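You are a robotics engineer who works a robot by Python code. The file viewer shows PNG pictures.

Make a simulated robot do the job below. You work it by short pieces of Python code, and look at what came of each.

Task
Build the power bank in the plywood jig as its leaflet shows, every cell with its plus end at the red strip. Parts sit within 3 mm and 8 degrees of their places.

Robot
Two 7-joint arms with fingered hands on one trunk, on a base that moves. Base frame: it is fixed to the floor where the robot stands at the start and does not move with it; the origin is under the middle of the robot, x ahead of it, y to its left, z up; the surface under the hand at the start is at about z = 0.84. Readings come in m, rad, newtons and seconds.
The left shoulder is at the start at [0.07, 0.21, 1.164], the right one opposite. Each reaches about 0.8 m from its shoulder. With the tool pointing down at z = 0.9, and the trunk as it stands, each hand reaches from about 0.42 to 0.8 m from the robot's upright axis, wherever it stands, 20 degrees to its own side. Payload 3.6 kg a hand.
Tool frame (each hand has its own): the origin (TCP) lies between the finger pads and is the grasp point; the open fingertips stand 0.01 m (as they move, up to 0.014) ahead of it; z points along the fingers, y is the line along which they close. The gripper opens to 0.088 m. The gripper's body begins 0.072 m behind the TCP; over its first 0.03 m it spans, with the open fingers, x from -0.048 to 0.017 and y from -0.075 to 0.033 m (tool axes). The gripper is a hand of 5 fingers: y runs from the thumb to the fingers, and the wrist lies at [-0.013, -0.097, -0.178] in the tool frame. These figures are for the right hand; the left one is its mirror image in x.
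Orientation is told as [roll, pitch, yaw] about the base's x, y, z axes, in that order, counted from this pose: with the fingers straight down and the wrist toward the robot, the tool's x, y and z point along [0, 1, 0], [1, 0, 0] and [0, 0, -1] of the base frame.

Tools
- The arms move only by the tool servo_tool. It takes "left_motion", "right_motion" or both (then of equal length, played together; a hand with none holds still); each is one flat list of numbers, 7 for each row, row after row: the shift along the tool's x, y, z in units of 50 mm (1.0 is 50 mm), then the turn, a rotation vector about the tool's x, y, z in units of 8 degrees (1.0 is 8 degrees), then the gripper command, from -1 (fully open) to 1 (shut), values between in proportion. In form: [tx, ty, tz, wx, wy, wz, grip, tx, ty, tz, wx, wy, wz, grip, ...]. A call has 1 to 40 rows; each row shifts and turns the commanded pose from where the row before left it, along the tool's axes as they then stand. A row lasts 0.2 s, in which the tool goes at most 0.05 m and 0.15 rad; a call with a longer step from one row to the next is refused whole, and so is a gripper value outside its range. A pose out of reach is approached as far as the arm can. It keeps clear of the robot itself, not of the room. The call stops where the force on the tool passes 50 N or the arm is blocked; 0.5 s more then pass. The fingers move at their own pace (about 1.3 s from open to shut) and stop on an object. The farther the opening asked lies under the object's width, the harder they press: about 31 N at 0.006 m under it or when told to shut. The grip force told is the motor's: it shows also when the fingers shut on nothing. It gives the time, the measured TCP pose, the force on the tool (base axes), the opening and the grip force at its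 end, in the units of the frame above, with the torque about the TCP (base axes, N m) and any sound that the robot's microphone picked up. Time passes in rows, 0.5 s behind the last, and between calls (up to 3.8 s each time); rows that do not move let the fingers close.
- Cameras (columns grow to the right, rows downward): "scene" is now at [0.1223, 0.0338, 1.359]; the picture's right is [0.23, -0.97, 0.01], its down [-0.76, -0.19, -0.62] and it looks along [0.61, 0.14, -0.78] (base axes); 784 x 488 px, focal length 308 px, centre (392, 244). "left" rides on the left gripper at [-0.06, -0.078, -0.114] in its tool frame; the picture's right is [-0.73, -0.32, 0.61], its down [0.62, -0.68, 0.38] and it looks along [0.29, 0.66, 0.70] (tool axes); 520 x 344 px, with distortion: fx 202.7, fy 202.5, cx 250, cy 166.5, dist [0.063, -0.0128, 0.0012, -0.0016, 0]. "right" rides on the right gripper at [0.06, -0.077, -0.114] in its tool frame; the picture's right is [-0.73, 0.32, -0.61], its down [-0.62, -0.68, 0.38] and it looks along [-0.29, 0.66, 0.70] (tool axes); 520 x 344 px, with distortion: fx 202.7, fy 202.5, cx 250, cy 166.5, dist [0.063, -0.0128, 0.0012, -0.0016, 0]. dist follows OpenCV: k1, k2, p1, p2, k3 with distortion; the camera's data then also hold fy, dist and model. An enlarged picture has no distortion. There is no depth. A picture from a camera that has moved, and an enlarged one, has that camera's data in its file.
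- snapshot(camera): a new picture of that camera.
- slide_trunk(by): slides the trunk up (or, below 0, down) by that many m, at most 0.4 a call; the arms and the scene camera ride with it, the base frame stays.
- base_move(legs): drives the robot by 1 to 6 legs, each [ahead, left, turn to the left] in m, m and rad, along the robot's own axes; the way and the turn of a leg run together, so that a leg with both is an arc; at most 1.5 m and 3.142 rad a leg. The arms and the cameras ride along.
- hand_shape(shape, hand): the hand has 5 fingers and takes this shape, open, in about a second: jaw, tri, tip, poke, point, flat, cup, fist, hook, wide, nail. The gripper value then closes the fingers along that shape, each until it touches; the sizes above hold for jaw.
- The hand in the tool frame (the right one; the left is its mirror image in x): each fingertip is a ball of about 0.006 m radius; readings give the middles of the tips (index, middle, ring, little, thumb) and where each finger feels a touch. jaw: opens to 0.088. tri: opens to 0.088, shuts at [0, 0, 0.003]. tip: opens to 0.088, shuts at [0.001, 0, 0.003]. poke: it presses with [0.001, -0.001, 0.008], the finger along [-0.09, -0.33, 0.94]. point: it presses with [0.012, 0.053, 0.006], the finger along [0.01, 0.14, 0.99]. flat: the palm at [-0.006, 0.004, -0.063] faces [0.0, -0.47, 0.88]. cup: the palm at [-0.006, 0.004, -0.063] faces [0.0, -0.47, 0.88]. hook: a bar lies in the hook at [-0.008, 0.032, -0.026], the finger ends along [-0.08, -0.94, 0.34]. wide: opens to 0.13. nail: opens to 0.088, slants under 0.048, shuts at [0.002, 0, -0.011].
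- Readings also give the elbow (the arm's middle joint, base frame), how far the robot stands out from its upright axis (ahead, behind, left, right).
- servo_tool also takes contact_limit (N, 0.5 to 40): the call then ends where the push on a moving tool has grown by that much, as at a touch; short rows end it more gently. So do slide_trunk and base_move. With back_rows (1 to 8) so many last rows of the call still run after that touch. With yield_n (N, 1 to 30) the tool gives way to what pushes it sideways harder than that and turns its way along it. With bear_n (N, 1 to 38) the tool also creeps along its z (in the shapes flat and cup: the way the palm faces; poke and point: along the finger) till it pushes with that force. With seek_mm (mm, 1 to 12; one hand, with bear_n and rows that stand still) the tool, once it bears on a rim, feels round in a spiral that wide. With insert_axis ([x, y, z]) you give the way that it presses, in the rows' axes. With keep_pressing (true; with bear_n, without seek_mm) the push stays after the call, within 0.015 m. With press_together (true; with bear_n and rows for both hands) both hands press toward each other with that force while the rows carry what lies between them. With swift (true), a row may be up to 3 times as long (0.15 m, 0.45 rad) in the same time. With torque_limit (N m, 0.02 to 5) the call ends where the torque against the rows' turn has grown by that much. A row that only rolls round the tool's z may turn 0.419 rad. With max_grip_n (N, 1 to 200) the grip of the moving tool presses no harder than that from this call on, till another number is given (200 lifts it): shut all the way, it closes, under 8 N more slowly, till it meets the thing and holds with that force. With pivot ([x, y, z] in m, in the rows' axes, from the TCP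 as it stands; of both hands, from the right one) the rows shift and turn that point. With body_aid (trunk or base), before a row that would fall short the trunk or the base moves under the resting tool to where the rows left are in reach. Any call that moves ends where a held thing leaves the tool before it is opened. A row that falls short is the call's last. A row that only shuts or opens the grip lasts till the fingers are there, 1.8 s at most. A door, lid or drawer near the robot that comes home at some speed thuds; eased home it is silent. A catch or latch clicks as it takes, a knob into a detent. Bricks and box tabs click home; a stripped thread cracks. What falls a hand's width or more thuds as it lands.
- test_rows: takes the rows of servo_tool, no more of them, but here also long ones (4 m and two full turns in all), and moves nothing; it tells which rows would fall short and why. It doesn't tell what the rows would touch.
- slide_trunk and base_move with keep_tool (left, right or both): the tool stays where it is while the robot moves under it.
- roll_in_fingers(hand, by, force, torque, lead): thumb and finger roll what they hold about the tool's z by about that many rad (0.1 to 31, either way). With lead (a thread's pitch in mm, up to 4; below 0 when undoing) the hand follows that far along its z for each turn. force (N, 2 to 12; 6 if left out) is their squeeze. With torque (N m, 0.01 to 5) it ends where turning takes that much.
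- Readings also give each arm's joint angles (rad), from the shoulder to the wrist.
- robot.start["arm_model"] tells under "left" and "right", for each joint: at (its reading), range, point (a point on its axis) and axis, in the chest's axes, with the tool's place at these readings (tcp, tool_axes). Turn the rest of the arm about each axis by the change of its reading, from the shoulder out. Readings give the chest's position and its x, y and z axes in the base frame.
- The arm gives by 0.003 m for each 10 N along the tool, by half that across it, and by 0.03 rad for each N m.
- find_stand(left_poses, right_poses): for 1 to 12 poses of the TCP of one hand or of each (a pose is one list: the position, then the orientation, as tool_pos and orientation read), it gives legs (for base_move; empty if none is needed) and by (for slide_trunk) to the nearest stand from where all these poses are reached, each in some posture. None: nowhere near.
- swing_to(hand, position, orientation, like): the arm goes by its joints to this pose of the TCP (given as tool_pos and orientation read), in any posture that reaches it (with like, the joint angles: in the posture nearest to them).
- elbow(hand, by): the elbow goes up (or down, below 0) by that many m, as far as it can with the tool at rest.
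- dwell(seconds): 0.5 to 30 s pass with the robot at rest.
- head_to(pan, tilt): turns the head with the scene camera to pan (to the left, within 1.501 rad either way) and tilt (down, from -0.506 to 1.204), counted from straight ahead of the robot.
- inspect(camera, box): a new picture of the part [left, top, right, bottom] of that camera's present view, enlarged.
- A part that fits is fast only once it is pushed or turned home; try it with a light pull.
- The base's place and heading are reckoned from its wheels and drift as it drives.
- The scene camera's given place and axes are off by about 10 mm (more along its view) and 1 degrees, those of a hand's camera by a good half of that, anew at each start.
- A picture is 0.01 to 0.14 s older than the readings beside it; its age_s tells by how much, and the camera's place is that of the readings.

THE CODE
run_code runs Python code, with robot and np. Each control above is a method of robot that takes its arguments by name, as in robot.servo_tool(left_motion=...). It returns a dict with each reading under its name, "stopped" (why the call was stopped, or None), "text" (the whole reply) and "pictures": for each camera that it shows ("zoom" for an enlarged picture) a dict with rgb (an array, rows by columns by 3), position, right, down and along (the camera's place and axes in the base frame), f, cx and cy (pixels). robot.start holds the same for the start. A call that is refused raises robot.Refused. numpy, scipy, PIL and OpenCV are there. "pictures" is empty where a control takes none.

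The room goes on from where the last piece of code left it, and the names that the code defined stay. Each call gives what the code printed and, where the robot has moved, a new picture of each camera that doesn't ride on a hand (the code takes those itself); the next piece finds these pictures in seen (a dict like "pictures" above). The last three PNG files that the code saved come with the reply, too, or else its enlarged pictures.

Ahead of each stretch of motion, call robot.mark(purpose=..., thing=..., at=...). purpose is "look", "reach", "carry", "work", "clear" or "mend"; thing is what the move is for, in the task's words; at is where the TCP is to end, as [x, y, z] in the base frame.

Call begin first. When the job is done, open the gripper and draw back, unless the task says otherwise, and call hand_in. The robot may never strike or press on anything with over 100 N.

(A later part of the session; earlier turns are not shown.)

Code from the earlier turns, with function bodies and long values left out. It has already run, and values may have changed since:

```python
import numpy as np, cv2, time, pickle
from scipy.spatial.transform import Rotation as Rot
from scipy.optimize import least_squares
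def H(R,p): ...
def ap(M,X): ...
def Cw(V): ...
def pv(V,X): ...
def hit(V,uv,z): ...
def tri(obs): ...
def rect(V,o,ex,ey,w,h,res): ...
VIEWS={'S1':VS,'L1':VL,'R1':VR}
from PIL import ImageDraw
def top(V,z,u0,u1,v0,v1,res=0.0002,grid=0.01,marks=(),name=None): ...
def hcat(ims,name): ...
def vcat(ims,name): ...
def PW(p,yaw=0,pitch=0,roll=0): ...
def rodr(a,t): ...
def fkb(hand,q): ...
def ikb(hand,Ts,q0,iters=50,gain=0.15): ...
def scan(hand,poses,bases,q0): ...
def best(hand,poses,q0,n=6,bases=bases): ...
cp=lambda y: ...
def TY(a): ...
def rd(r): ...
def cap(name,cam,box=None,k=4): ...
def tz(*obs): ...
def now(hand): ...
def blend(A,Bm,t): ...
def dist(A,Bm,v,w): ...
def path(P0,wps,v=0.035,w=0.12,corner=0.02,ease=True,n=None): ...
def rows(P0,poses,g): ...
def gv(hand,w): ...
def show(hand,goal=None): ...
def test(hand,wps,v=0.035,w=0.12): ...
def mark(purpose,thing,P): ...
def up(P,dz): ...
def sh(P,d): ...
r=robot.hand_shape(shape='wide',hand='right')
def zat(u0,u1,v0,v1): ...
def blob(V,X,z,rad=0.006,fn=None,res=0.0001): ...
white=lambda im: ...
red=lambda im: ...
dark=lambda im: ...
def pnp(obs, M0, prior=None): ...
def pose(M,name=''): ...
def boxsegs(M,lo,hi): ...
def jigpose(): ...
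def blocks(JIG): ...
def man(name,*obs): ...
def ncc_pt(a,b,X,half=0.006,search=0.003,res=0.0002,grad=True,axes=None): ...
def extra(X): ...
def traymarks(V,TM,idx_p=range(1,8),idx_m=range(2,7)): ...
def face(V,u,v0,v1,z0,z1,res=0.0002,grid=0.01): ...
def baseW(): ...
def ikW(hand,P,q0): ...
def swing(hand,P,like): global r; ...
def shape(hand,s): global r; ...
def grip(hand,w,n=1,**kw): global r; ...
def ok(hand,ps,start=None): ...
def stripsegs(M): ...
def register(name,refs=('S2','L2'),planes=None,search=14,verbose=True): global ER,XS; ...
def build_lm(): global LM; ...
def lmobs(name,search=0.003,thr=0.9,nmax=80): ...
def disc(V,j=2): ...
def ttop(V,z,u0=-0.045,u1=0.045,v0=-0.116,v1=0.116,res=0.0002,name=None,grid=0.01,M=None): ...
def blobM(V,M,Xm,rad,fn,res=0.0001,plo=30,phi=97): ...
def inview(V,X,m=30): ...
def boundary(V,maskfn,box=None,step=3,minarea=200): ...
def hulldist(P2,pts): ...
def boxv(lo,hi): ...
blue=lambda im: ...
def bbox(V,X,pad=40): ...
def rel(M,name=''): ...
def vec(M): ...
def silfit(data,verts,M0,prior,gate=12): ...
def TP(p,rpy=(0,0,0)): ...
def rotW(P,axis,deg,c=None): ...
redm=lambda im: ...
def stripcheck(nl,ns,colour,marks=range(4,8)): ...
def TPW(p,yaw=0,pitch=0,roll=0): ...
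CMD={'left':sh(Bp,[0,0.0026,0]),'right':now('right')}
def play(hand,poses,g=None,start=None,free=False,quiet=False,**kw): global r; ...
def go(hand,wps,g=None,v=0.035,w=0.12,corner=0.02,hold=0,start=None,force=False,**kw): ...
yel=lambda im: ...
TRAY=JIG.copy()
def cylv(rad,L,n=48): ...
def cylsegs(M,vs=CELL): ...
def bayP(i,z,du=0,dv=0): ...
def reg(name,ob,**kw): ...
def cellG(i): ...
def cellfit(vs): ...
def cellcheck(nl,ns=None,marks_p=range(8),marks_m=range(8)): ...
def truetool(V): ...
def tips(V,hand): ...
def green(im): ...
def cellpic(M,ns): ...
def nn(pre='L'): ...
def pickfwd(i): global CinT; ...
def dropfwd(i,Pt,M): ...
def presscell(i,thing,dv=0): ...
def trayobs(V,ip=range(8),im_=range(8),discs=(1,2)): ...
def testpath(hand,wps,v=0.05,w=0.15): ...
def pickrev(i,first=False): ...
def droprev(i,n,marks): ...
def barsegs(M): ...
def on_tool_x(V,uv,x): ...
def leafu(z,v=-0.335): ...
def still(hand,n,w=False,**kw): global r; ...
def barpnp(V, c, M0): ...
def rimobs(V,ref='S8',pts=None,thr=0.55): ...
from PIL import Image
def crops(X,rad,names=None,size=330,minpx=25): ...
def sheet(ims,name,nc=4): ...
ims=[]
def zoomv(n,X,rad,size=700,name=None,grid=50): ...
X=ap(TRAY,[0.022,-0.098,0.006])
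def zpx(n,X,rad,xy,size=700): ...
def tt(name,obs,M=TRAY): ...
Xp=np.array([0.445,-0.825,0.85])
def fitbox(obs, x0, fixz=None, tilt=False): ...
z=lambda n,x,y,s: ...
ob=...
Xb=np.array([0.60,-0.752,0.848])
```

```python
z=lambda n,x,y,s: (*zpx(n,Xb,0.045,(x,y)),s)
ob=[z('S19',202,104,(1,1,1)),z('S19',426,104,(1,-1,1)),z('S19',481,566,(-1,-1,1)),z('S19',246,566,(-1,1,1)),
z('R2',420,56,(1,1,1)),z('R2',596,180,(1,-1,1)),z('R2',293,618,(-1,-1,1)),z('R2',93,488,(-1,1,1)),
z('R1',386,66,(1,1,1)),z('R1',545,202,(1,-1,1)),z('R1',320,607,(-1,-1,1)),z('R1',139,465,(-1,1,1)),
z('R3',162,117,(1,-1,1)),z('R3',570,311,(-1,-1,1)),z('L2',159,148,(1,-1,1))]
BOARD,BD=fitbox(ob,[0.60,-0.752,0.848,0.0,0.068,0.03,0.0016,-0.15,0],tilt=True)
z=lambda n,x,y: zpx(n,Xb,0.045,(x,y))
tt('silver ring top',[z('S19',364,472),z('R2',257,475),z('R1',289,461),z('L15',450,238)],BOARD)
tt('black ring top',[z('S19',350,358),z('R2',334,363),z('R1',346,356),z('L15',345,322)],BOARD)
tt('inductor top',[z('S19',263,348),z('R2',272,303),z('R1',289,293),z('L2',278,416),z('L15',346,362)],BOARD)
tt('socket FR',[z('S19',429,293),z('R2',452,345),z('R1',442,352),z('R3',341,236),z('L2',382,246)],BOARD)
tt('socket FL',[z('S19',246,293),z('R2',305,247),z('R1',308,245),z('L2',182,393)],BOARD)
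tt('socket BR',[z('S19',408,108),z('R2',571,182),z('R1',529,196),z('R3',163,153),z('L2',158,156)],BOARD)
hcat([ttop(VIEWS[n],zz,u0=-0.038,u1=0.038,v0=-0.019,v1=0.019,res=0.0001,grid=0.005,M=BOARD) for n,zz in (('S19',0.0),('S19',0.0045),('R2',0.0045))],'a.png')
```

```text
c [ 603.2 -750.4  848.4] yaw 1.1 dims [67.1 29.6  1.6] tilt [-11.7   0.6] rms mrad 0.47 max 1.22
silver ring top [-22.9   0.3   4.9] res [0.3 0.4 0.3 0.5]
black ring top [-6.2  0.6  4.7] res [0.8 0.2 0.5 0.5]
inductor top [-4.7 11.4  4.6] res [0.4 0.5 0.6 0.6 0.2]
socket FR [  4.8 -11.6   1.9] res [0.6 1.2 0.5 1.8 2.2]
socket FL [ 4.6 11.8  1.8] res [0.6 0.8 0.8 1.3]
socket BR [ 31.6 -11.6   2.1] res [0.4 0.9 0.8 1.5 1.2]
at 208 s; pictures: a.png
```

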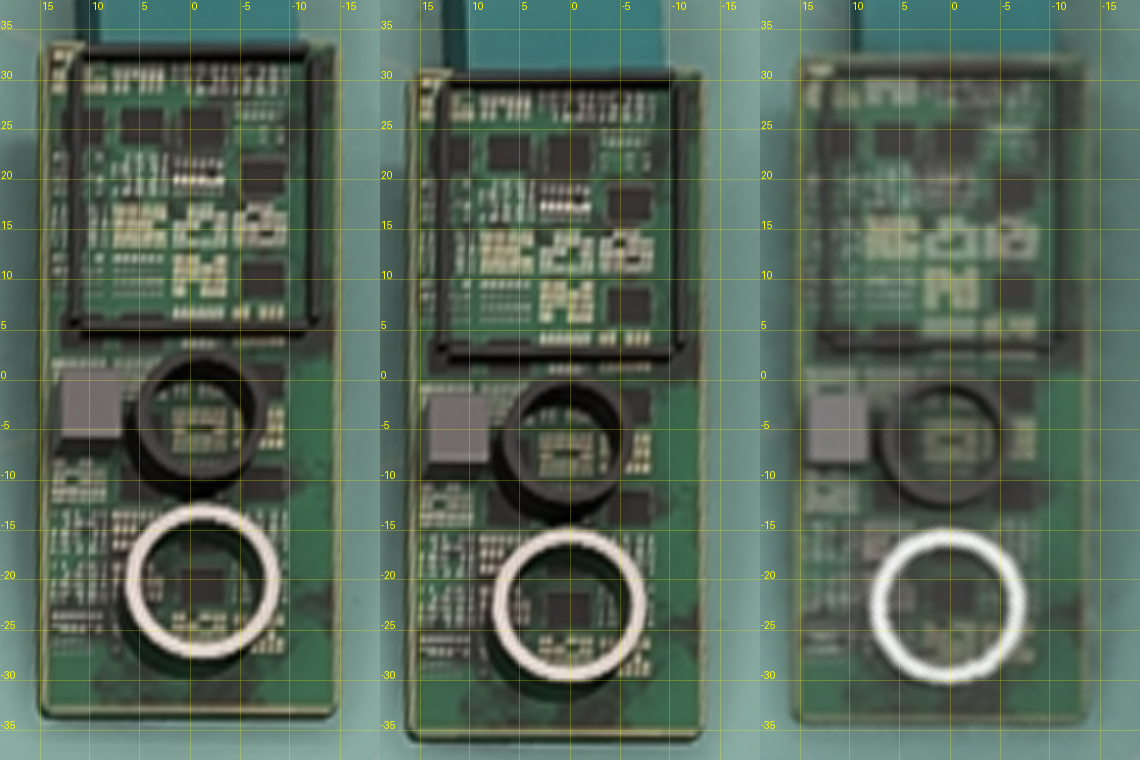

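```python
np.set_printoptions(linewidth=200,suppress=True)
qR=np.array(r['right_joint angles']); qR2=[1.6,0.9,-1.43,1.98,1.09,-1.38,1.06]; qR0=[1.59,0.92,-1.43,1.95,-2.05,1.38,-2.08]
pick=[PW([0.329,-1.103,0.835],5.4),PW([0.329,-1.103,0.92],5.4)]
bs=[(u,v,zc) for u in (-0.05,-0.10,-0.15) for v in (-0.57,-0.62,-0.7,-0.8) for zc in (1.265,)]
for nm_,q0 in (('cur',qR),('flip',qR2)):
    m,q=scan('right',pick,bs,q0)
    for b,mm,qq in zip(bs,m,q): print(nm_,b,np.round(mm,2),np.round(qq[0],2))
poses=[TPW([-15.9,18.5,15],0),PW([0.447,-0.816,0.853],99.8),TPW([0,-107,19],90),PW([0.62,-0.75,0.853],91),TPW([20,-86.7,28],90),PW([0.53,-0.64,0.85],75),PW([0.53,-0.64,0.85],-15),TPW([18,-86.7,28],0),PW([0.446,-0.65,0.845],0),TPW([0,0,20],0),PW([0.68,-0.668,0.85],0),PW([0.68,-0.668,0.85],90)]
bs=[(u,v,zc) for u in (-0.05,-0.10) for v in (-0.45,-0.40,-0.35,-0.30,-0.25) for zc in (1.265,1.18)]
for nm_,q0 in (('cur',qR0),('flip',qR2)):
    m,q=scan('right',poses,bs,q0)
    for b,mm in zip(bs,m): print(nm_,b,np.round(mm,2))
```

```text
cur (-0.05, -0.57, 1.265) [-0.31 -0.35] [ 0.97  1.58 -1.83  1.6  -1.5   0.06 -3.  ]
cur (-0.05, -0.62, 1.265) [0.13 0.23] [ 1.05  1.58 -1.92  1.75 -2.73  0.14 -2.06]
cur (-0.05, -0.7, 1.265) [-0.16  0.34] [ 0.72  1.52 -1.59  1.97 -2.86  0.4  -1.78]
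cur (-0.05, -0.8, 1.265) [-0.22  0.06] [ 0.51  1.34 -1.36  2.15 -2.86  0.76 -1.77]
cur (-0.1, -0.57, 1.265) [-0.46 -0.32] [ 0.17  1.42 -0.82  1.44 -1.44  0.27 -3.  ]
cur (-0.1, -0.62, 1.265) [0.47 0.14] [ 1.06  1.46 -1.84  1.62 -2.22  0.17 -2.53]
cur (-0.1, -0.7, 1.265) [0.11 0.48] [ 0.9   1.41 -1.67  1.84 -2.75  0.4  -1.99]
cur (-0.1, -0.8, 1.265) [-0.05  0.21] [ 0.79  1.26 -1.55  2.01 -2.86  0.72 -1.84]
cur (-0.15, -0.57, 1.265) [-0.51 -0.34] [ 0.34  1.26 -0.79  1.27 -1.53  0.45 -3.  ]
cur (-0.15, -0.62, 1.265) [0.18 0.06] [ 1.22  1.32 -1.97  1.46 -1.86  0.18 -2.82]
cur (-0.15, -0.7, 1.265) [0.34 0.58] [ 1.02  1.29 -1.72  1.68 -2.52  0.39 -2.18]
cur (-0.15, -0.8, 1.265) [0.1  0.33] [ 0.99  1.15 -1.69  1.85 -2.76  0.67 -1.9 ]
flip (-0.05, -0.57, 1.265) [0.6  0.74] [ 0.83  1.57 -1.7   1.58  2.26 -0.07 -0.77]
flip (-0.05, -0.62, 1.265) [0.71 0.57] [ 0.99  1.58 -1.86  1.75  0.41 -0.14  1.09]
flip (-0.05, -0.7, 1.265) [0.55 0.34] [ 0.93  1.52 -1.81  1.97  0.11 -0.4   1.4 ]
flip (-0.05, -0.8, 1.265) [0.37 0.15] [ 0.87  1.34 -1.76  2.14  0.05 -0.75  1.5 ]
flip (-0.1, -0.57, 1.265) [0.82 0.87] [ 0.97  1.46 -1.74  1.45  2.   -0.16 -0.49]
flip (-0.1, -0.62, 1.265) [0.77 0.7 ] [ 1.02  1.46 -1.8   1.62  0.93 -0.17  0.59]
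flip (-0.1, -0.7, 1.265) [0.68 0.48] [ 0.96  1.41 -1.73  1.84  0.38 -0.4   1.17]
flip (-0.1, -0.8, 1.265) [0.5 0.3] [ 0.93  1.25 -1.71  2.01  0.22 -0.71  1.37]
flip (-0.15, -0.57, 1.265) [0.83 0.91] [ 0.98  1.33 -1.68  1.28  2.   -0.25 -0.49]
flip (-0.15, -0.62, 1.265) [0.76 0.85] [ 1.09  1.33 -1.8   1.46  1.29 -0.22  0.27]
flip (-0.15, -0.7, 1.265) [0.83 0.64] [ 1.01  1.29 -1.7   1.68  0.63 -0.4   0.95]
flip (-0.15, -0.8, 1.265) [0.66 0.46] [ 0.99  1.15 -1.68  1.85  0.38 -0.67  1.24]
cur (-0.05, -0.45, 1.265) [ 0.11 -2.51  0.03 -2.26 -0.48 -1.41  0.26  0.16  0.06  0.14 -0.25 -2.12]
cur (-0.05, -0.45, 1.18) [ 0.11 -2.47 -0.36 -2.1  -0.42 -1.16  0.26  0.22  0.26  0.17  0.34 -2.05]
cur (-0.05, -0.4, 1.265) [ 0.13 -2.54 -0.6  -2.34 -0.65 -1.6   0.25  0.13  0.09  0.15 -0.12 -2.19]
cur (-0.05, -0.4, 1.18) [ 0.19 -2.72 -0.54 -2.27 -0.56 -1.3   0.31  0.19  0.29  0.21  0.31 -2.14]
cur (-0.05, -0.35, 1.265) [ 0.13 -2.61 -0.85 -2.33 -0.84 -1.91  0.27  0.1   0.14  0.14 -0.33 -2.26]
cur (-0.05, -0.35, 1.18) [ 0.2  -2.78 -0.73 -2.36 -0.71 -1.46  0.38  0.14  0.35  0.2   0.11 -2.15]
cur (-0.05, -0.3, 1.265) [ 0.1  -2.67 -1.05 -2.37 -1.01 -1.99  0.32  0.01  0.21  0.1  -0.53 -2.34]
cur (-0.05, -0.3, 1.18) [ 0.18 -2.71 -0.91 -2.28 -0.87 -1.71  0.46  0.11  0.44  0.17 -0.2  -2.24]
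cur (-0.05, -0.25, 1.265) [ 0.05 -2.9  -1.23 -2.51 -1.18 -1.94  0.4  -0.06  0.34  0.05 -0.72 -2.44]
cur (-0.05, -0.25, 1.18) [ 0.12 -2.84 -1.07 -2.42 -1.02 -1.99  0.54  0.11  0.57  0.11 -0.55 -2.34]
cur (-0.1, -0.45, 1.265) [ 0.16 -2.52 -0.75 -2.2  -0.79 -1.75  0.36  0.19  0.18  0.18 -0.25 -2.15]
cur (-0.1, -0.45, 1.18) [ 0.18 -2.36 -0.62 -2.09 -0.65 -1.45  0.33  0.23  0.35  0.21 -0.15 -2.  ]
cur (-0.1, -0.4, 1.265) [ 0.17 -2.66 -0.88 -2.29 -0.89 -1.87  0.36  0.18  0.21  0.19 -0.43 -2.15]
cur (-0.1, -0.4, 1.18) [ 0.21 -2.46 -0.74 -2.18 -0.75 -1.71  0.38  0.2   0.39  0.22 -0.18 -2.01]
cur (-0.1, -0.35, 1.265) [ 0.16 -2.73 -1.02 -2.46 -1.02 -1.96  0.39  0.17  0.27  0.17 -0.36 -2.22]
cur (-0.1, -0.35, 1.18) [ 0.21 -2.66 -0.87 -2.31 -0.86 -1.83  0.45  0.18  0.45  0.21 -0.16 -2.08]
cur (-0.1, -0.3, 1.265) [ 0.14 -2.64 -1.17 -2.47 -1.15 -1.97  0.46  0.1   0.37  0.15 -0.64 -2.41]
cur (-0.1, -0.3, 1.18) [ 0.19 -2.65 -1.01 -2.39 -0.98 -1.77  0.52  0.17  0.55  0.18 -0.25 -2.16]
cur (-0.1, -0.25, 1.265) [ 0.11 -2.78 -1.32 -2.58 -1.28 -1.95  0.57  0.07  0.53  0.1  -0.73 -2.48]
cur (-0.1, -0.25, 1.18) [ 0.15 -2.71 -1.14 -2.48 -1.11 -1.97  0.61  0.2   0.59  0.15 -0.57 -2.25]
flip (-0.05, -0.45, 1.265) [ 0.09  0.16  0.68 -0.33  0.77  0.55  0.34  0.12  0.41  0.11 -0.25 -0.51]
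flip (-0.05, -0.45, 1.18) [ 0.11  0.11  0.52 -0.18  0.61  0.47  0.24  0.2   0.29  0.17  0.34 -0.39]
flip (-0.05, -0.4, 1.265) [ 0.1   0.05  0.63 -0.38  0.71  0.49  0.42  0.09  0.53  0.12 -0.02 -0.54]
flip (-0.05, -0.4, 1.18) [ 0.17  0.04  0.47 -0.24  0.55  0.41  0.29  0.17  0.4   0.19  0.31 -0.41]
flip (-0.05, -0.35, 1.265) [ 0.09 -0.27  0.61 -0.43  0.67  0.4   0.51  0.06  0.65  0.1  -0.1  -0.59]
flip (-0.05, -0.35, 1.18) [ 0.17 -0.11  0.45 -0.3   0.52  0.35  0.37  0.13  0.49  0.18  0.22 -0.44]
flip (-0.05, -0.3, 1.265) [ 0.05 -0.33  0.62 -0.51  0.67  0.24  0.61  0.1   0.74  0.05 -0.19 -0.65]
flip (-0.05, -0.3, 1.18) [ 0.15 -0.51  0.45 -0.38  0.51  0.27  0.46  0.09  0.55  0.14  0.01 -0.49]
flip (-0.05, -0.25, 1.265) [ 0.   -0.35  0.65 -0.6   0.67 -0.26  0.73  0.2   0.83  0.03 -0.29 -0.73]
flip (-0.05, -0.25, 1.18) [ 0.1  -0.47  0.49 -0.47  0.51  0.17  0.56  0.11  0.65  0.1  -0.08 -0.56]
flip (-0.1, -0.45, 1.265) [ 0.13 -0.03  0.76 -0.53  0.72  0.12  0.43  0.15  0.49  0.15 -0.38 -0.7 ]
flip (-0.1, -0.45, 1.18) [ 0.18  0.03  0.6  -0.38  0.57  0.36  0.3   0.21  0.36  0.2  -0.17 -0.6 ]
flip (-0.1, -0.4, 1.265) [ 0.14 -0.09  0.74 -0.59  0.7  -0.06  0.5   0.14  0.59  0.15 -0.43 -0.67]
flip (-0.1, -0.4, 1.18) [ 0.2  -0.16  0.58 -0.43  0.55  0.3   0.36  0.19  0.45  0.21 -0.19 -0.6 ]
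flip (-0.1, -0.35, 1.265) [ 0.12 -0.2   0.7  -0.66  0.67 -0.06  0.58  0.14  0.7   0.13 -0.45 -0.8 ]
flip (-0.1, -0.35, 1.18) [ 0.19 -0.27  0.55 -0.49  0.53  0.22  0.43  0.16  0.55  0.19 -0.23 -0.6 ]
flip (-0.1, -0.3, 1.265) [ 0.09 -0.29  0.66 -0.73  0.63 -0.13  0.68  0.2   0.82  0.11 -0.52 -0.85]
flip (-0.1, -0.3, 1.18) [ 0.17 -0.35  0.51 -0.57  0.49 -0.07  0.51  0.16  0.65  0.17 -0.23 -0.65]
flip (-0.1, -0.25, 1.265) [ 0.09 -0.38  0.6  -0.82  0.57 -0.21  0.7   0.29  0.9   0.13 -0.61 -0.92]
flip (-0.1, -0.25, 1.18) [ 0.13 -0.41  0.47 -0.66  0.44 -0.08  0.59  0.19  0.75  0.14 -0.39 -0.77]
at 208 s; pictures: none, as the robot has not moved
```

```python
bs=[(u,v,zc) for u in (-0.05,0.0) for v in (-0.62,-0.57,-0.5) for zc in (1.265,1.18,1.12)]
m,q=scan('right',pick+poses,bs,qR2)
for b,mm in zip(bs,m): print(b,np.round(mm,2))
for roll in (0,8,15):
  for pitch in (0,-8,8):
    P=TPW([-15.9,18.5,15],0,pitch,roll); q,m=ikW('right',P,qR2); print(roll,pitch,round(m,2),np.round(q,2), np.round(ap(P,[-0.013,-0.097,-0.178]),3))
```

```text
(-0.05, -0.62, 1.265) [ 0.71  0.57 -0.72  0.41  0.45 -0.24  0.38  0.56  0.22  0.05  0.19 -0.54 -0.17 -0.54]
(-0.05, -0.62, 1.18) [ 0.57  0.45 -0.68  0.32  0.5  -0.12  0.43  0.58  0.2   0.03  0.18 -0.52 -0.01 -0.41]
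(-0.05, -0.62, 1.12) [ 0.48  0.42 -0.67  0.26  0.51 -0.06  0.44  0.5   0.22  0.03  0.22 -0.5   0.22 -0.35]
(-0.05, -0.57, 1.265) [ 0.6   0.74 -0.25  0.35  0.61 -0.23  0.54  0.62  0.23  0.12  0.22 -0.11 -0.1  -0.47]
(-0.05, -0.57, 1.18) [ 0.74  0.63 -0.3   0.27  0.64 -0.13  0.59  0.57  0.2   0.14  0.18 -0.17  0.21 -0.36]
(-0.05, -0.57, 1.12) [ 0.65  0.58 -0.3   0.21  0.54 -0.07  0.53  0.48  0.22  0.15  0.2  -0.16  0.36 -0.32]
(-0.05, -0.5, 1.265) [-0.06  0.65  0.04  0.25  0.73 -0.28  0.75  0.61  0.28  0.14  0.32  0.09 -0.26 -0.5 ]
(-0.05, -0.5, 1.18) [ 0.65  0.71  0.02  0.18  0.6  -0.14  0.61  0.52  0.21  0.2   0.22  0.08  0.33 -0.38]
(-0.05, -0.5, 1.12) [ 0.74  0.52  0.03  0.12  0.53 -0.11  0.52  0.43  0.21  0.25  0.19  0.09  0.46 -0.31]
(0.0, -0.62, 1.265) [ 0.34  0.47 -0.66  0.51  0.47 -0.25  0.41  0.81  0.16 -0.04  0.11 -0.52  0.29 -0.31]
(0.0, -0.62, 1.18) [ 0.47  0.35 -0.75  0.4   0.51  0.24  0.44  0.66  0.19 -0.07  0.16 -0.59  0.44 -0.18]
(0.0, -0.62, 1.12) [ 0.37  0.31 -0.74  0.31  0.51  0.21  0.45  0.55  0.22 -0.05  0.2  -0.58  0.35 -0.13]
(0.0, -0.57, 1.265) [ 0.69  0.64 -0.36  0.45  0.63 -0.02  0.57  0.79  0.16  0.06  0.12 -0.23  0.42 -0.29]
(0.0, -0.57, 1.18) [ 0.64  0.51 -0.42  0.34  0.59  0.19  0.6   0.64  0.18  0.06  0.13 -0.27  0.46 -0.16]
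(0.0, -0.57, 1.12) [ 0.55  0.46 -0.41  0.25  0.52  0.16  0.52  0.54  0.21  0.08  0.17 -0.26  0.37 -0.1 ]
(0.0, -0.5, 1.265) [ 0.93  0.58 -0.07  0.35  0.59 -0.07  0.68  0.73  0.19  0.1   0.22  0.02  0.51 -0.28]
(0.0, -0.5, 1.18) [ 0.58  0.56 -0.09  0.24  0.43  0.1   0.52  0.6   0.16  0.17  0.14  0.    0.51 -0.16]
(0.0, -0.5, 1.12) [ 0.59  0.5  -0.08  0.16  0.36  0.08  0.46  0.5   0.18  0.23  0.14  0.02  0.41 -0.09]
0 0 -0.23 [ 1.13 -0.4  -1.96  1.14  0.63 -1.41  1.9 ] [ 0.236 -0.346  1.044]
0 -8 -0.27 [ 1.12 -0.4  -2.04  1.17  0.52 -1.41  2.  ] [ 0.212 -0.346  1.028]
0 8 -0.2 [ 1.13 -0.4  -1.9   1.1   0.75 -1.39  1.79] [ 0.261 -0.347  1.055]
8 0 0.01 [ 1.14 -0.39 -1.96  1.26  0.56 -1.37  2.02] [ 0.236 -0.371  1.04 ]
8 -8 -0.06 [ 1.11 -0.4  -2.02  1.27  0.43 -1.41  2.11] [ 0.212 -0.369  1.025]
8 8 0.04 [ 1.15 -0.37 -1.91  1.23  0.7  -1.29  1.92] [ 0.261 -0.373  1.052]
15 0 0.09 [ 1.09 -0.3  -1.92  1.35  0.43 -1.32  2.08] [ 0.236 -0.392  1.034]
15 -8 -0.02 [ 1.02 -0.32 -1.94  1.35  0.25 -1.41  2.13] [ 0.212 -0.388  1.02 ]
15 8 0.13 [ 1.1  -0.28 -1.86  1.33  0.58 -1.24  1.97] [ 0.261 -0.395  1.046]
at 208 s; pictures: none, as the robot has not moved
```

```python
def handpts(hand):
    s=1 if hand=='right' else -1
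    return np.array([[0,0,0.01],[0.02,0.055,0],[-0.048,0.055,0],[0,-0.057,0],[0.02,0.055,-0.06],[-0.048,0.055,-0.06],[0.09,-0.077,-0.114],[0.06,-0.11,-0.114],[0.06,-0.05,-0.09]])*[s,1,1]
def swingsim(hand,qa,qb):
    qs=np.linspace(qa,qb,25); R,t,P,A=fkb(hand,qs); Bw=baseW()
    pts=np.array([ap(Bw@H(Ri,ti),handpts(hand)) for Ri,ti in zip(R,t)])
    print('min z',np.round(pts[...,2].min(1),3)); print('u',np.round([pts[...,0].min(),pts[...,0].max()],3),'v',np.round([pts[...,1].min(),pts[...,1].max()],3))
    return pts
Pa=PW([0.335,-1.058,0.965],5); qa,m=ikW('right',Pa,qR); print(np.round(qa,2),m)
Pb=PW([0.329,-1.103,0.94],5.4)
for q0 in (qR2,[1.1,1.7,-1.75,1.7,0.6,-0.1,0.9],[1.1,1.7,-1.75,1.7,1.3,-0.1,0.2]):
    qb,m=ikW('right',Pb,q0); print(np.round(qb,2),m); swingsim('right',qR,qb)
S=cap('S20','scene',[590,215,784,330],5); reg('S20',lmobs('S20')); Image.fromarray(S['img']).save('a.png')
```

```text
[ 0.78  1.86 -1.35  1.99 -1.78  0.34 -2.9 ] 0.09899206487082557
[ 1.1   1.82 -1.67  1.81  1.7  -0.35 -0.22] 0.7034202918929338
min z [0.905 0.912 0.91  0.91  0.911 0.914 0.918 0.923 0.929 0.937 0.945 0.951 0.958 0.954 0.95  0.944 0.938 0.934 0.931 0.929 0.928 0.929 0.932 0.929 0.93 ]
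u [0.2   0.441] v [-1.212 -0.979]
[-0.32  2.06 -0.75  1.81  1.25  0.23  0.61] 0.50784242110368
min z [0.905 0.904 0.895 0.889 0.884 0.882 0.882 0.884 0.888 0.895 0.902 0.909 0.908 0.908 0.909 0.91  0.913 0.916 0.92  0.924 0.928 0.932 0.934 0.932 0.93 ]
u [0.169 0.399] v [-1.221 -0.983]
[ 0.99  1.82 -1.59  1.81  1.73 -0.33 -0.23] 0.703426682415383
min z [0.905 0.911 0.91  0.909 0.91  0.912 0.916 0.921 0.927 0.934 0.942 0.949 0.956 0.952 0.947 0.941 0.936 0.932 0.929 0.928 0.928 0.929 0.931 0.929 0.93 ]
u [0.199 0.438] v [-1.211 -0.979]
reg S20 no landmarks
at 208 s; pictures: a.png
```

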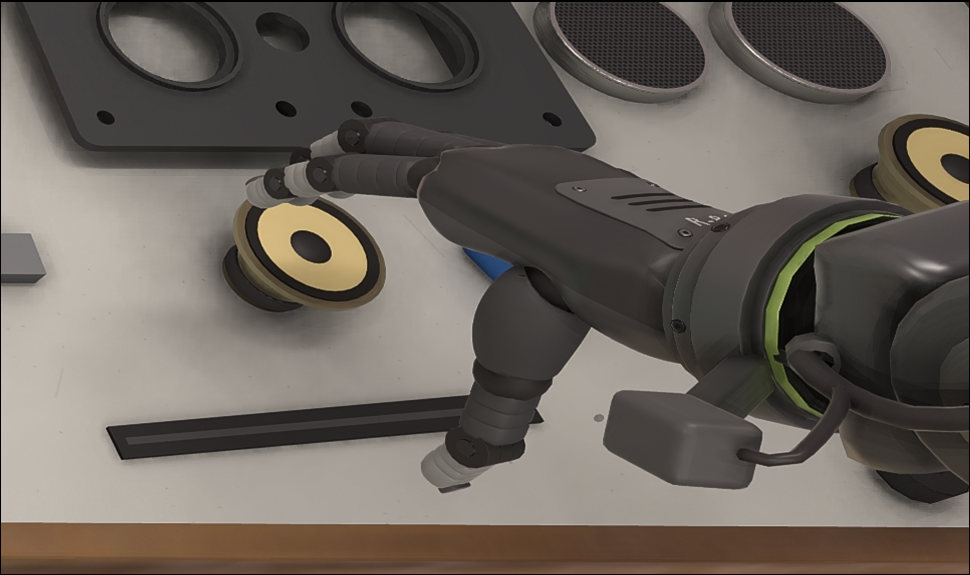

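```python
CMD['left']=now('left')
PL=PW([0.40,-0.17,1.0],-5)
mark('clear','black bar 1',PL)
grip('left',0.021)
CMD['left']=now('left')
go('left',[up(CMD['left'],0.05),PL],v=0.045,free=True)
shape('right','nail')
Pb=PW([0.329,-1.103,0.93],5.4)
qb,m=ikW('right',Pb,[1.1,1.8,-1.67,1.8,1.7,-0.35,-0.22]); print(np.round(qb,2),m)
mark('reach','black bar 2',PW([0.329,-1.103,0.835],5.4))
swing('right',Pb,qb); CMD['right']=Pb
V=cap('R8','right',[0,60,400,344],3); reg('R8',lmobs('R8'))
Image.fromarray(V['img']).save('a.png')
```

```text
left at [ 363.5 -333.   865.3] rpy [-5.2 -2.9 -0.8] w 21.6 f 0.0 F [-0.4 -0.5 -0.8] | stopped: None
    left joints allow a turn about the tool's z of: [5.76, -1.396]
    tips [[-2.7, 17.0, -11.0], [6.9, -3.2, -40.3], [19.9, -6.9, -48.9], [30.4, -7.4, -52.7], [-2.3, -16.9, -10.7]]
left at [ 399.4 -171.  1000.6] rpy [ 0.1 -0.3 -5.1] w 21.6 f 0.0 F [-0.9 -0.6  0.1] err [-0.6 -1.   0.6] mm [ 0.09 -0.3  -0.06] deg | stopped: None
    left joints allow a turn about the tool's z of: [1.745, -1.396]
nail 0.0816 [[0.0, 0.0494, 0.0024], [-0.0087, -0.0025, -0.0345], [-0.0213, -0.0059, -0.0411], [-0.0315, -0.008, -0.0462], [0.0003, -0.0507, 0.0008]]
[ 1.05  1.8  -1.66  1.79  1.72 -0.31 -0.24] 0.7217573337513981
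right at [  329.1 -1103.4   930.4] rpy [ 0.1 -0.   5.4] w 81.5 f 0.1 F [ 0.5 -0.6  0.4] err [ 0.1 -0.4  0.4] mm [0.06 0.01 0.02] deg | stopped: None
[1.002, 1.763, -1.635, 1.716, 1.871, -0.311, -0.377]
reg R8 no landmarks
at 222 s; pictures: scene, a.png
```

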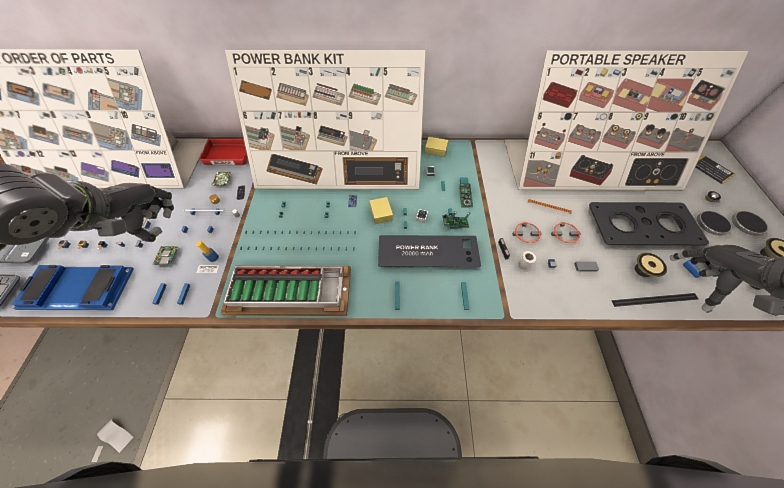

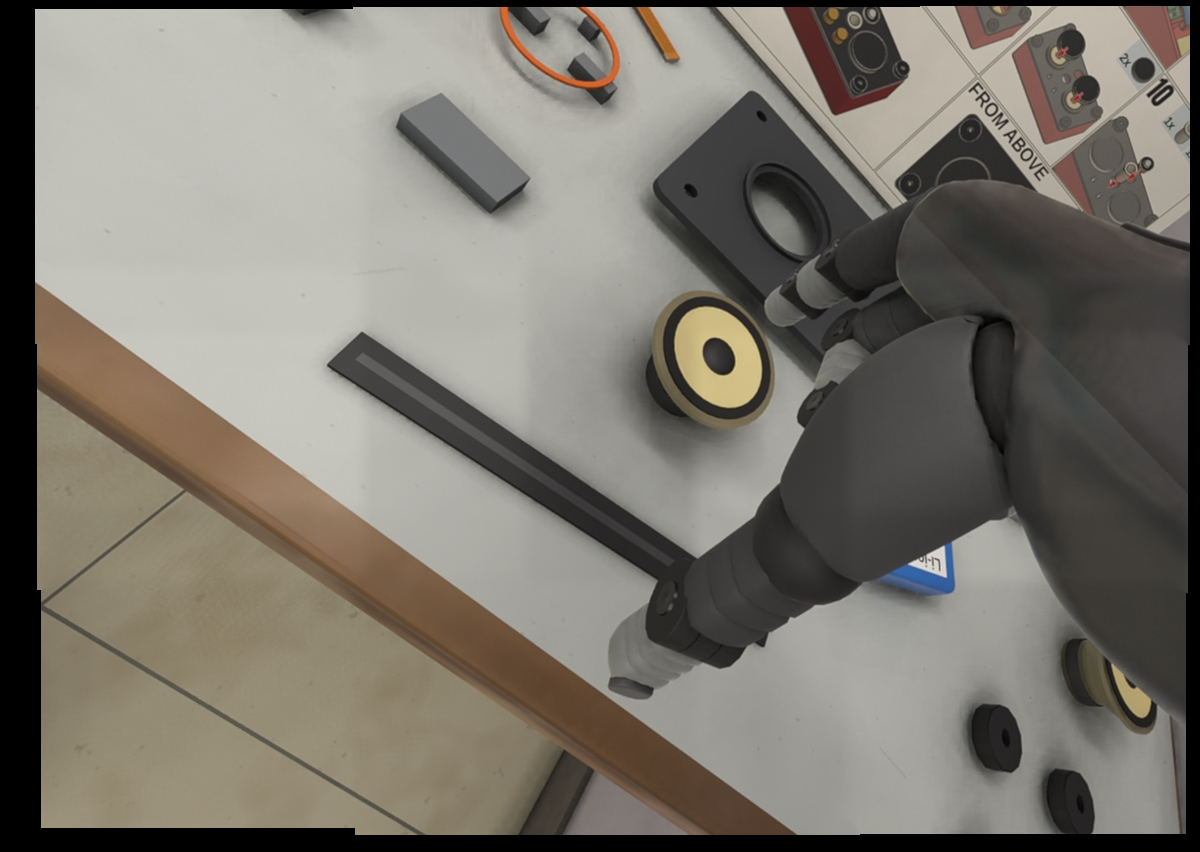

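```python
S=cap('S21','scene',[590,215,784,330],5); S['dx']=VIEWS['S17']['dx'].copy()
V=VIEWS['R8']
hcat([top(S,0.8426,0.30,0.36,-1.21,-1.0,res=0.0002),],'a.png')
vcat([top(S,0.8426,0.30,0.36,-1.21,-1.0,res=0.00016),top(V,0.8426,0.30,0.36,-1.21,-1.0,res=0.00016)],'a.png')
Image.fromarray(S['img']).save('b.png')
vcat([ttop(VIEWS['S17'],0.022,res=0.0002)],'t.jpg')
S2_=cap('S22','scene',[200,230,400,325],6); reg('S22',lmobs('S22')+[disc(S2_)]*5+[disc(S2_,1)]*5)
ttop(S2_,0.022,res=0.00017,name='c.png')
```

```text
reg S22 18 mrad med 0.09 max 7.83 dx [-0.1  0.2  0.1 -0.6 -0.2  0.1]
at 227 s; pictures: a.png, b.png, c.png
```

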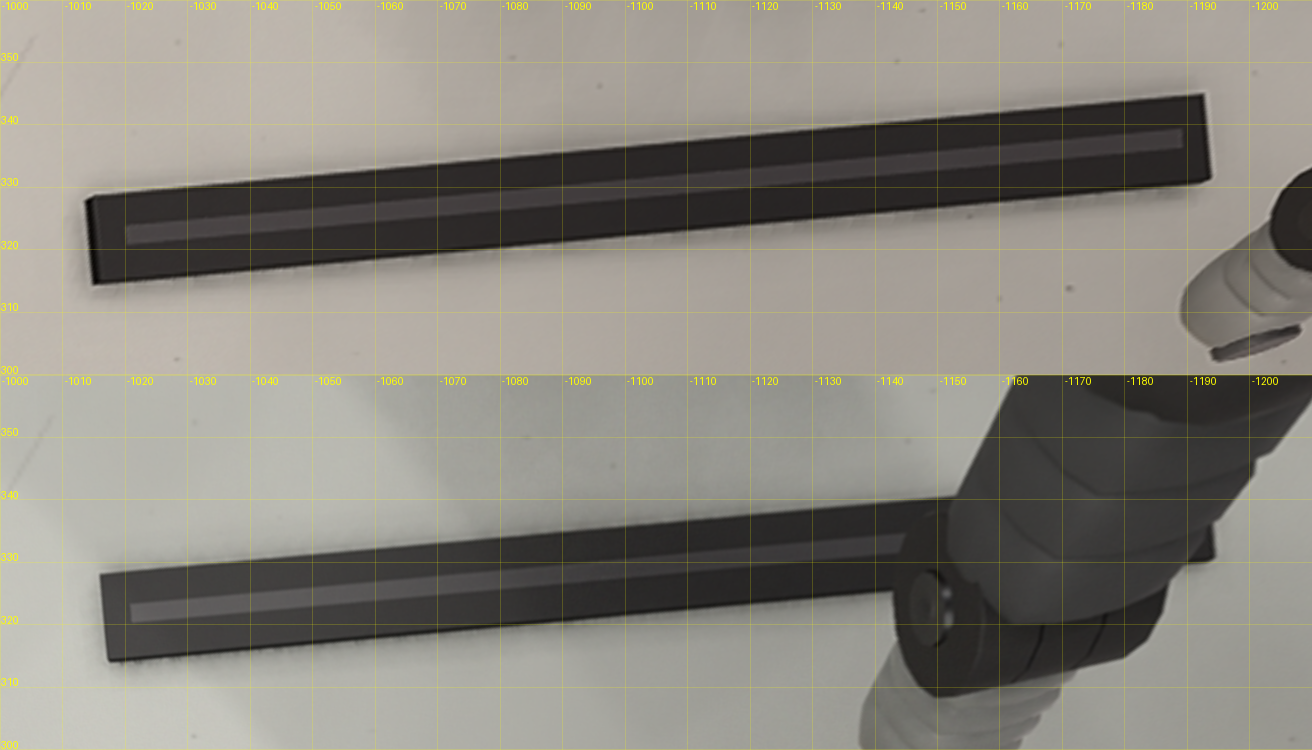

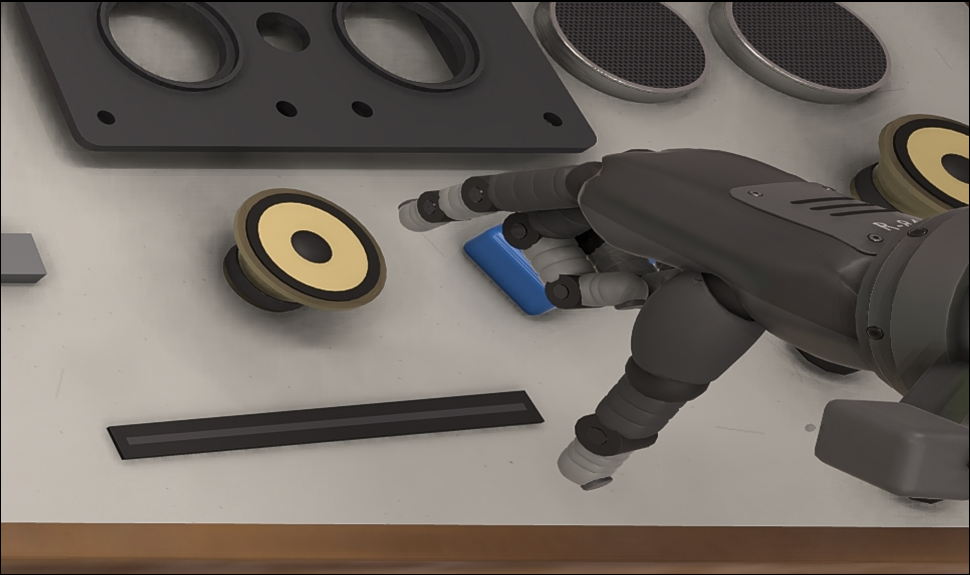

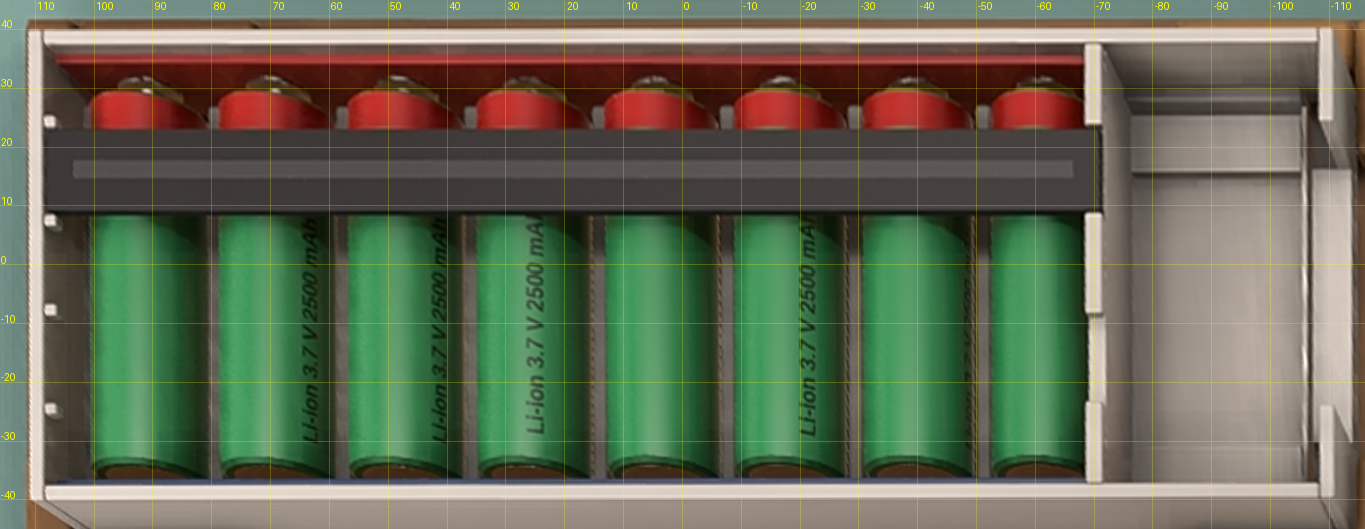

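```python
tt('driver',[(S,np.array([312,246.])),(V,np.array([718,356.]))],np.eye(4))
print(hit(V,np.array([718,429.]),0.866), hit(V,np.array([652,356.]),0.866))
tt('battery corner',[(S,np.array([550,310.])),(V,np.array([880,578.]))],np.eye(4))
print(hit(S,np.array([535,316.]),0.841))
BAR2=H(Rot.from_euler('z',5.2,degrees=True).as_matrix(),[0.3294,-1.1054,0.8426])
G2=PW([0,0,0],5.2); G2[:3,3]=np.array([0.3294,-1.1054,0.835])-G2[:3,:3]@np.array([0.0,0,0])
print(G2[:3,3])
```

```text
driver [  397.6 -1109.3   869. ] res [1.  1.1]
[ 0.3738 -1.1253  0.866 ] [ 0.378  -1.0886  0.866 ]
battery corner [  393.9 -1247.6   827.8] res [17.5 13.5]
[ 0.3796 -1.2164  0.841 ]
[ 0.3294 -1.1054  0.835 ]
at 227 s; pictures: none, as the robot has not moved
```

```python
S=cap('S23','scene',[90,170,200,255],6); S['dx']=VIEWS['S22']['dx'].copy()
VL=cap('L45','left',[130,60,460,320],4); reg('L45',lmobs('L45'))
def prof(V,T,x=0.0,y0=-0.07,y1=0.08,z0=-0.09,z1=0.015,res=0.00022):
    im,Hm=rect(V,ap(T,[x,y0,z0]),T[:3,1],T[:3,2],y1-y0,z1-z0,res); I=Image.fromarray(im); d=ImageDraw.Draw(I,'RGBA')
    for y in np.arange(np.ceil(y0/0.01),y1/0.01)*0.01: d.line([((y-y0)/res,0),((y-y0)/res,I.height)],fill=(255,255,0,70)); d.text(((y-y0)/res+2,0),'%d'%round(y*1000),fill=(255,255,0,255))
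    for z_ in np.arange(np.ceil(z0/0.01),z1/0.01)*0.01: d.line([(0,(z_-z0)/res),(I.width,(z_-z0)/res)],fill=(255,255,0,70)); d.text((0,(z_-z0)/res+2),'%d'%round(z_*1000),fill=(255,255,0,255))
    return I
TLt=now('left')
hcat([prof(S,TLt,-0.004),prof(VL,truetool(VL),-0.004)],'a.png'); Image.fromarray(S['img']).save('b.png'); Image.fromarray(VL['img']).save('c.png')
```

```text
reg L45 63 mrad med 0.37 max 3.99 dx [-0.6 -0.4 -0.8 -0.7 -1.5 -0.2]
at 233 s; pictures: a.png, b.png, c.png
```

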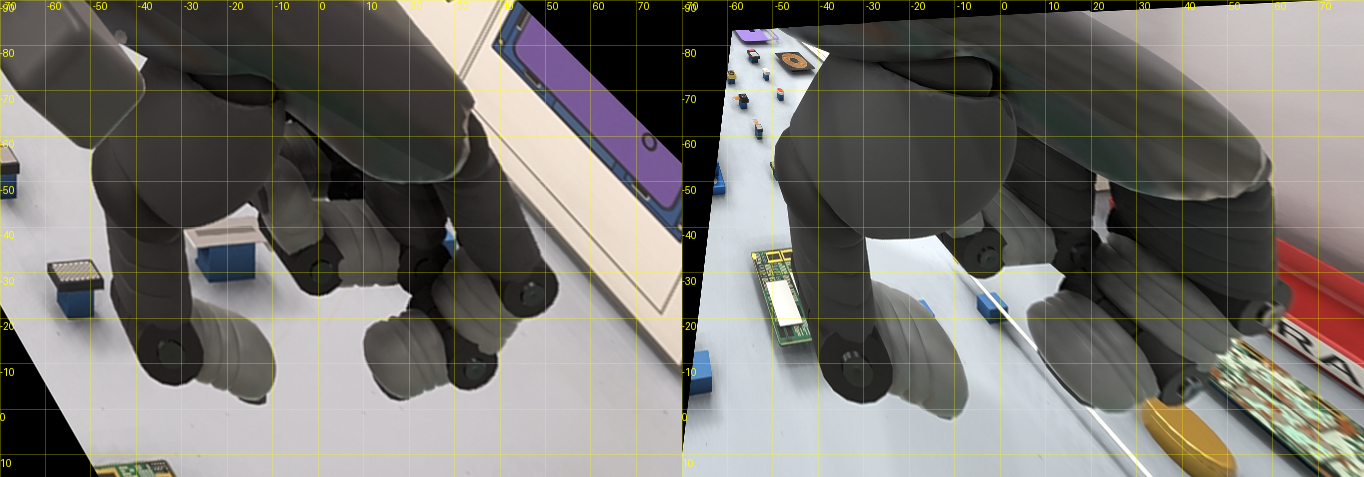

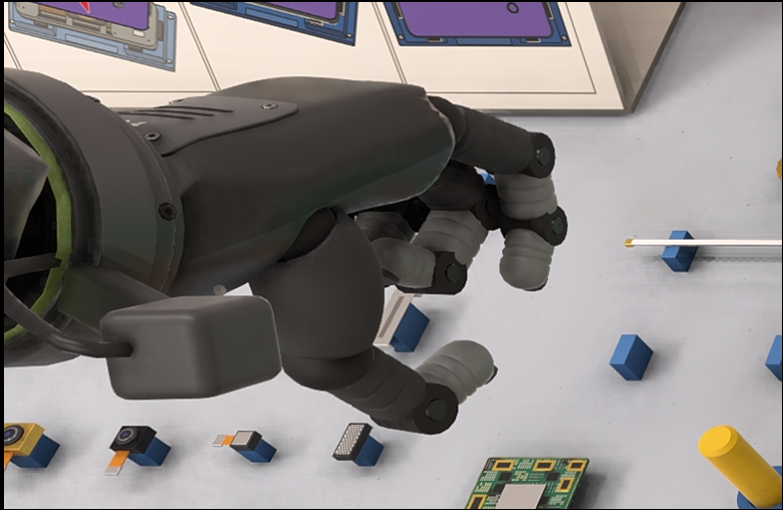

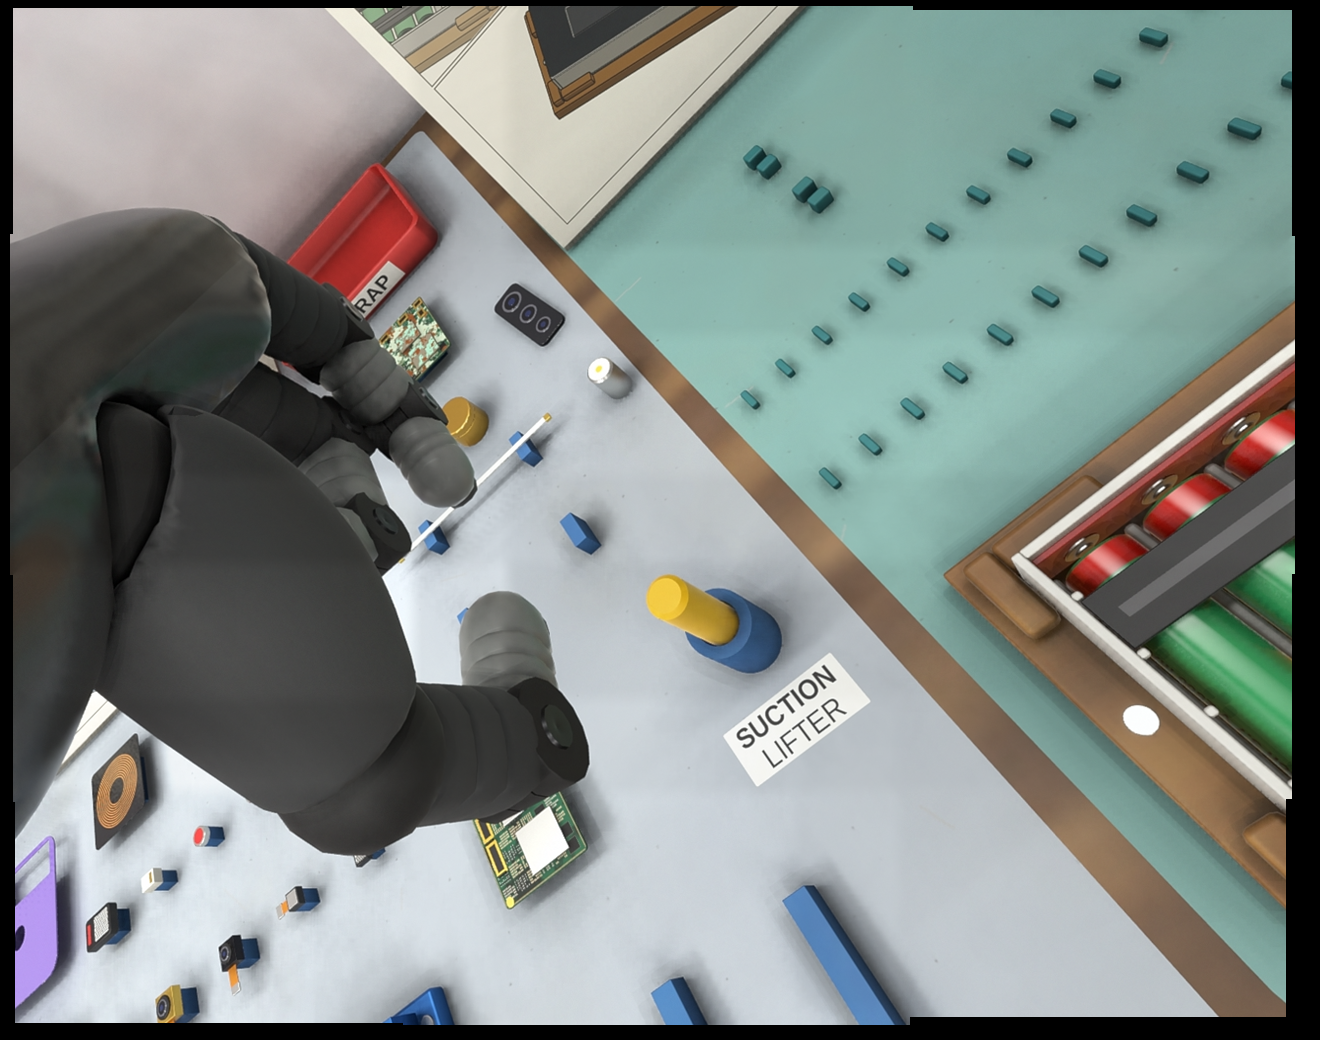

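```python
TLt=truetool(VL)
for nm_,a,b in (('PIP',(544,155),(352,308)),('DIP',(558,225),(428,397)),('thumb IP',(436,410),(555,727))):
    tt(nm_,[(S,np.array(a,float)),(VL,np.array(b,float))],TLt)
vcat([top(VIEWS['S21'],0.841,0.27,0.44,-1.17,-1.04,res=0.00025),],'t.jpg')
hcat([top(VIEWS['S21'],0.841,0.27,0.44,-1.17,-1.04,res=0.00025),top(VIEWS['R8'],0.841,0.27,0.44,-1.17,-1.04,res=0.00025),top(VIEWS['R8'],0.868,0.27,0.44,-1.17,-1.04,res=0.00025)],'a.png')
```

```text
PIP [-10.9  42.1 -32.5] res [0.5 0.7]
DIP [ -8.8  31.1 -14.2] res [0.9 1.2]
thumb IP [ -7.3 -34.7 -16. ] res [0.5 1.1]
at 233 s; pictures: a.png
```

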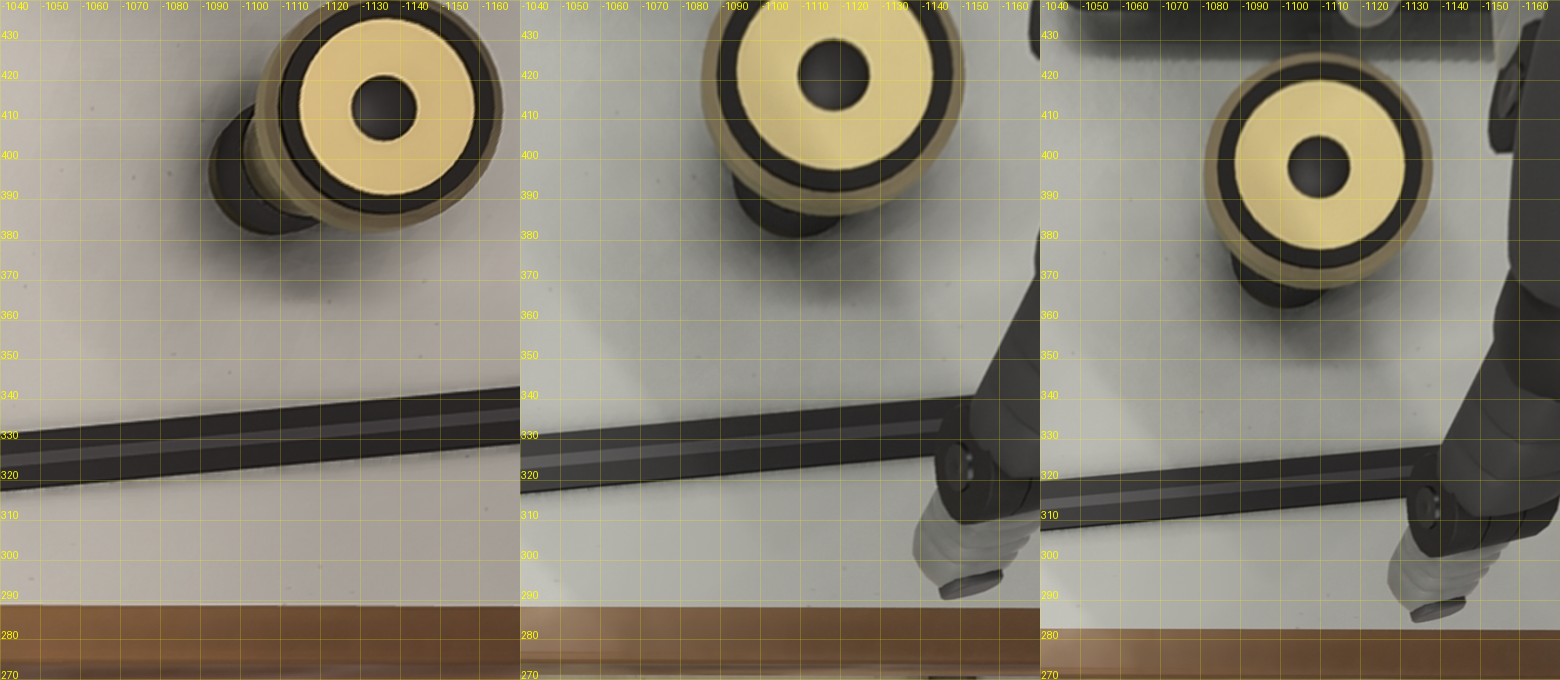

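```python
it=np.array(r['right_fingertips'][0])
Pd=PW([0,0,0],5.2); Pd[:3,3]=np.array([0.3294,-1.1054,0.8426+0.006])-Pd[:3,:3]@it
print(Pd[:3,3])
mark('reach','black bar 2',Pd)
go('right',[up(Pd,0.03),up(Pd,0.006)],v=0.04)
play('right',[up(Pd,z_) for z_ in (0.003,0.001,-0.001,-0.003)],contact_limit=1.5)
V=cap('R9','right',[0,60,400,344],3); reg('R9',[])
Image.fromarray(V['img']).save('a.png')
```

```text
[ 0.2802 -1.1099  0.851 ]
right at [  279.6 -1110.8   858.3] rpy [ 0.1 -0.   5.3] w 81.5 f 0.1 F [0.5 0.5 0.1] err [-0.6 -0.9  1.3] mm [0.06 0.01 0.11] deg | stopped: None
    right joints allow a turn about the tool's z of: [0.0, -0.698]
right at [  280.4 -1110.6   847.5] rpy [ 0.1 -0.   5.4] w 81.5 f 0.1 F [-0.  -0.1  0.7] err [ 0.2 -0.7 -0.5] mm [0.06 0.01 0.22] deg | stopped: None
    right_touch: [[0.0008, 0.0493, 0.0066], -, -, -, -]
    right joints allow a turn about the tool's z of: [0.0, -0.349]
reg R9 no landmarks
at 238 s; pictures: scene, a.png
```

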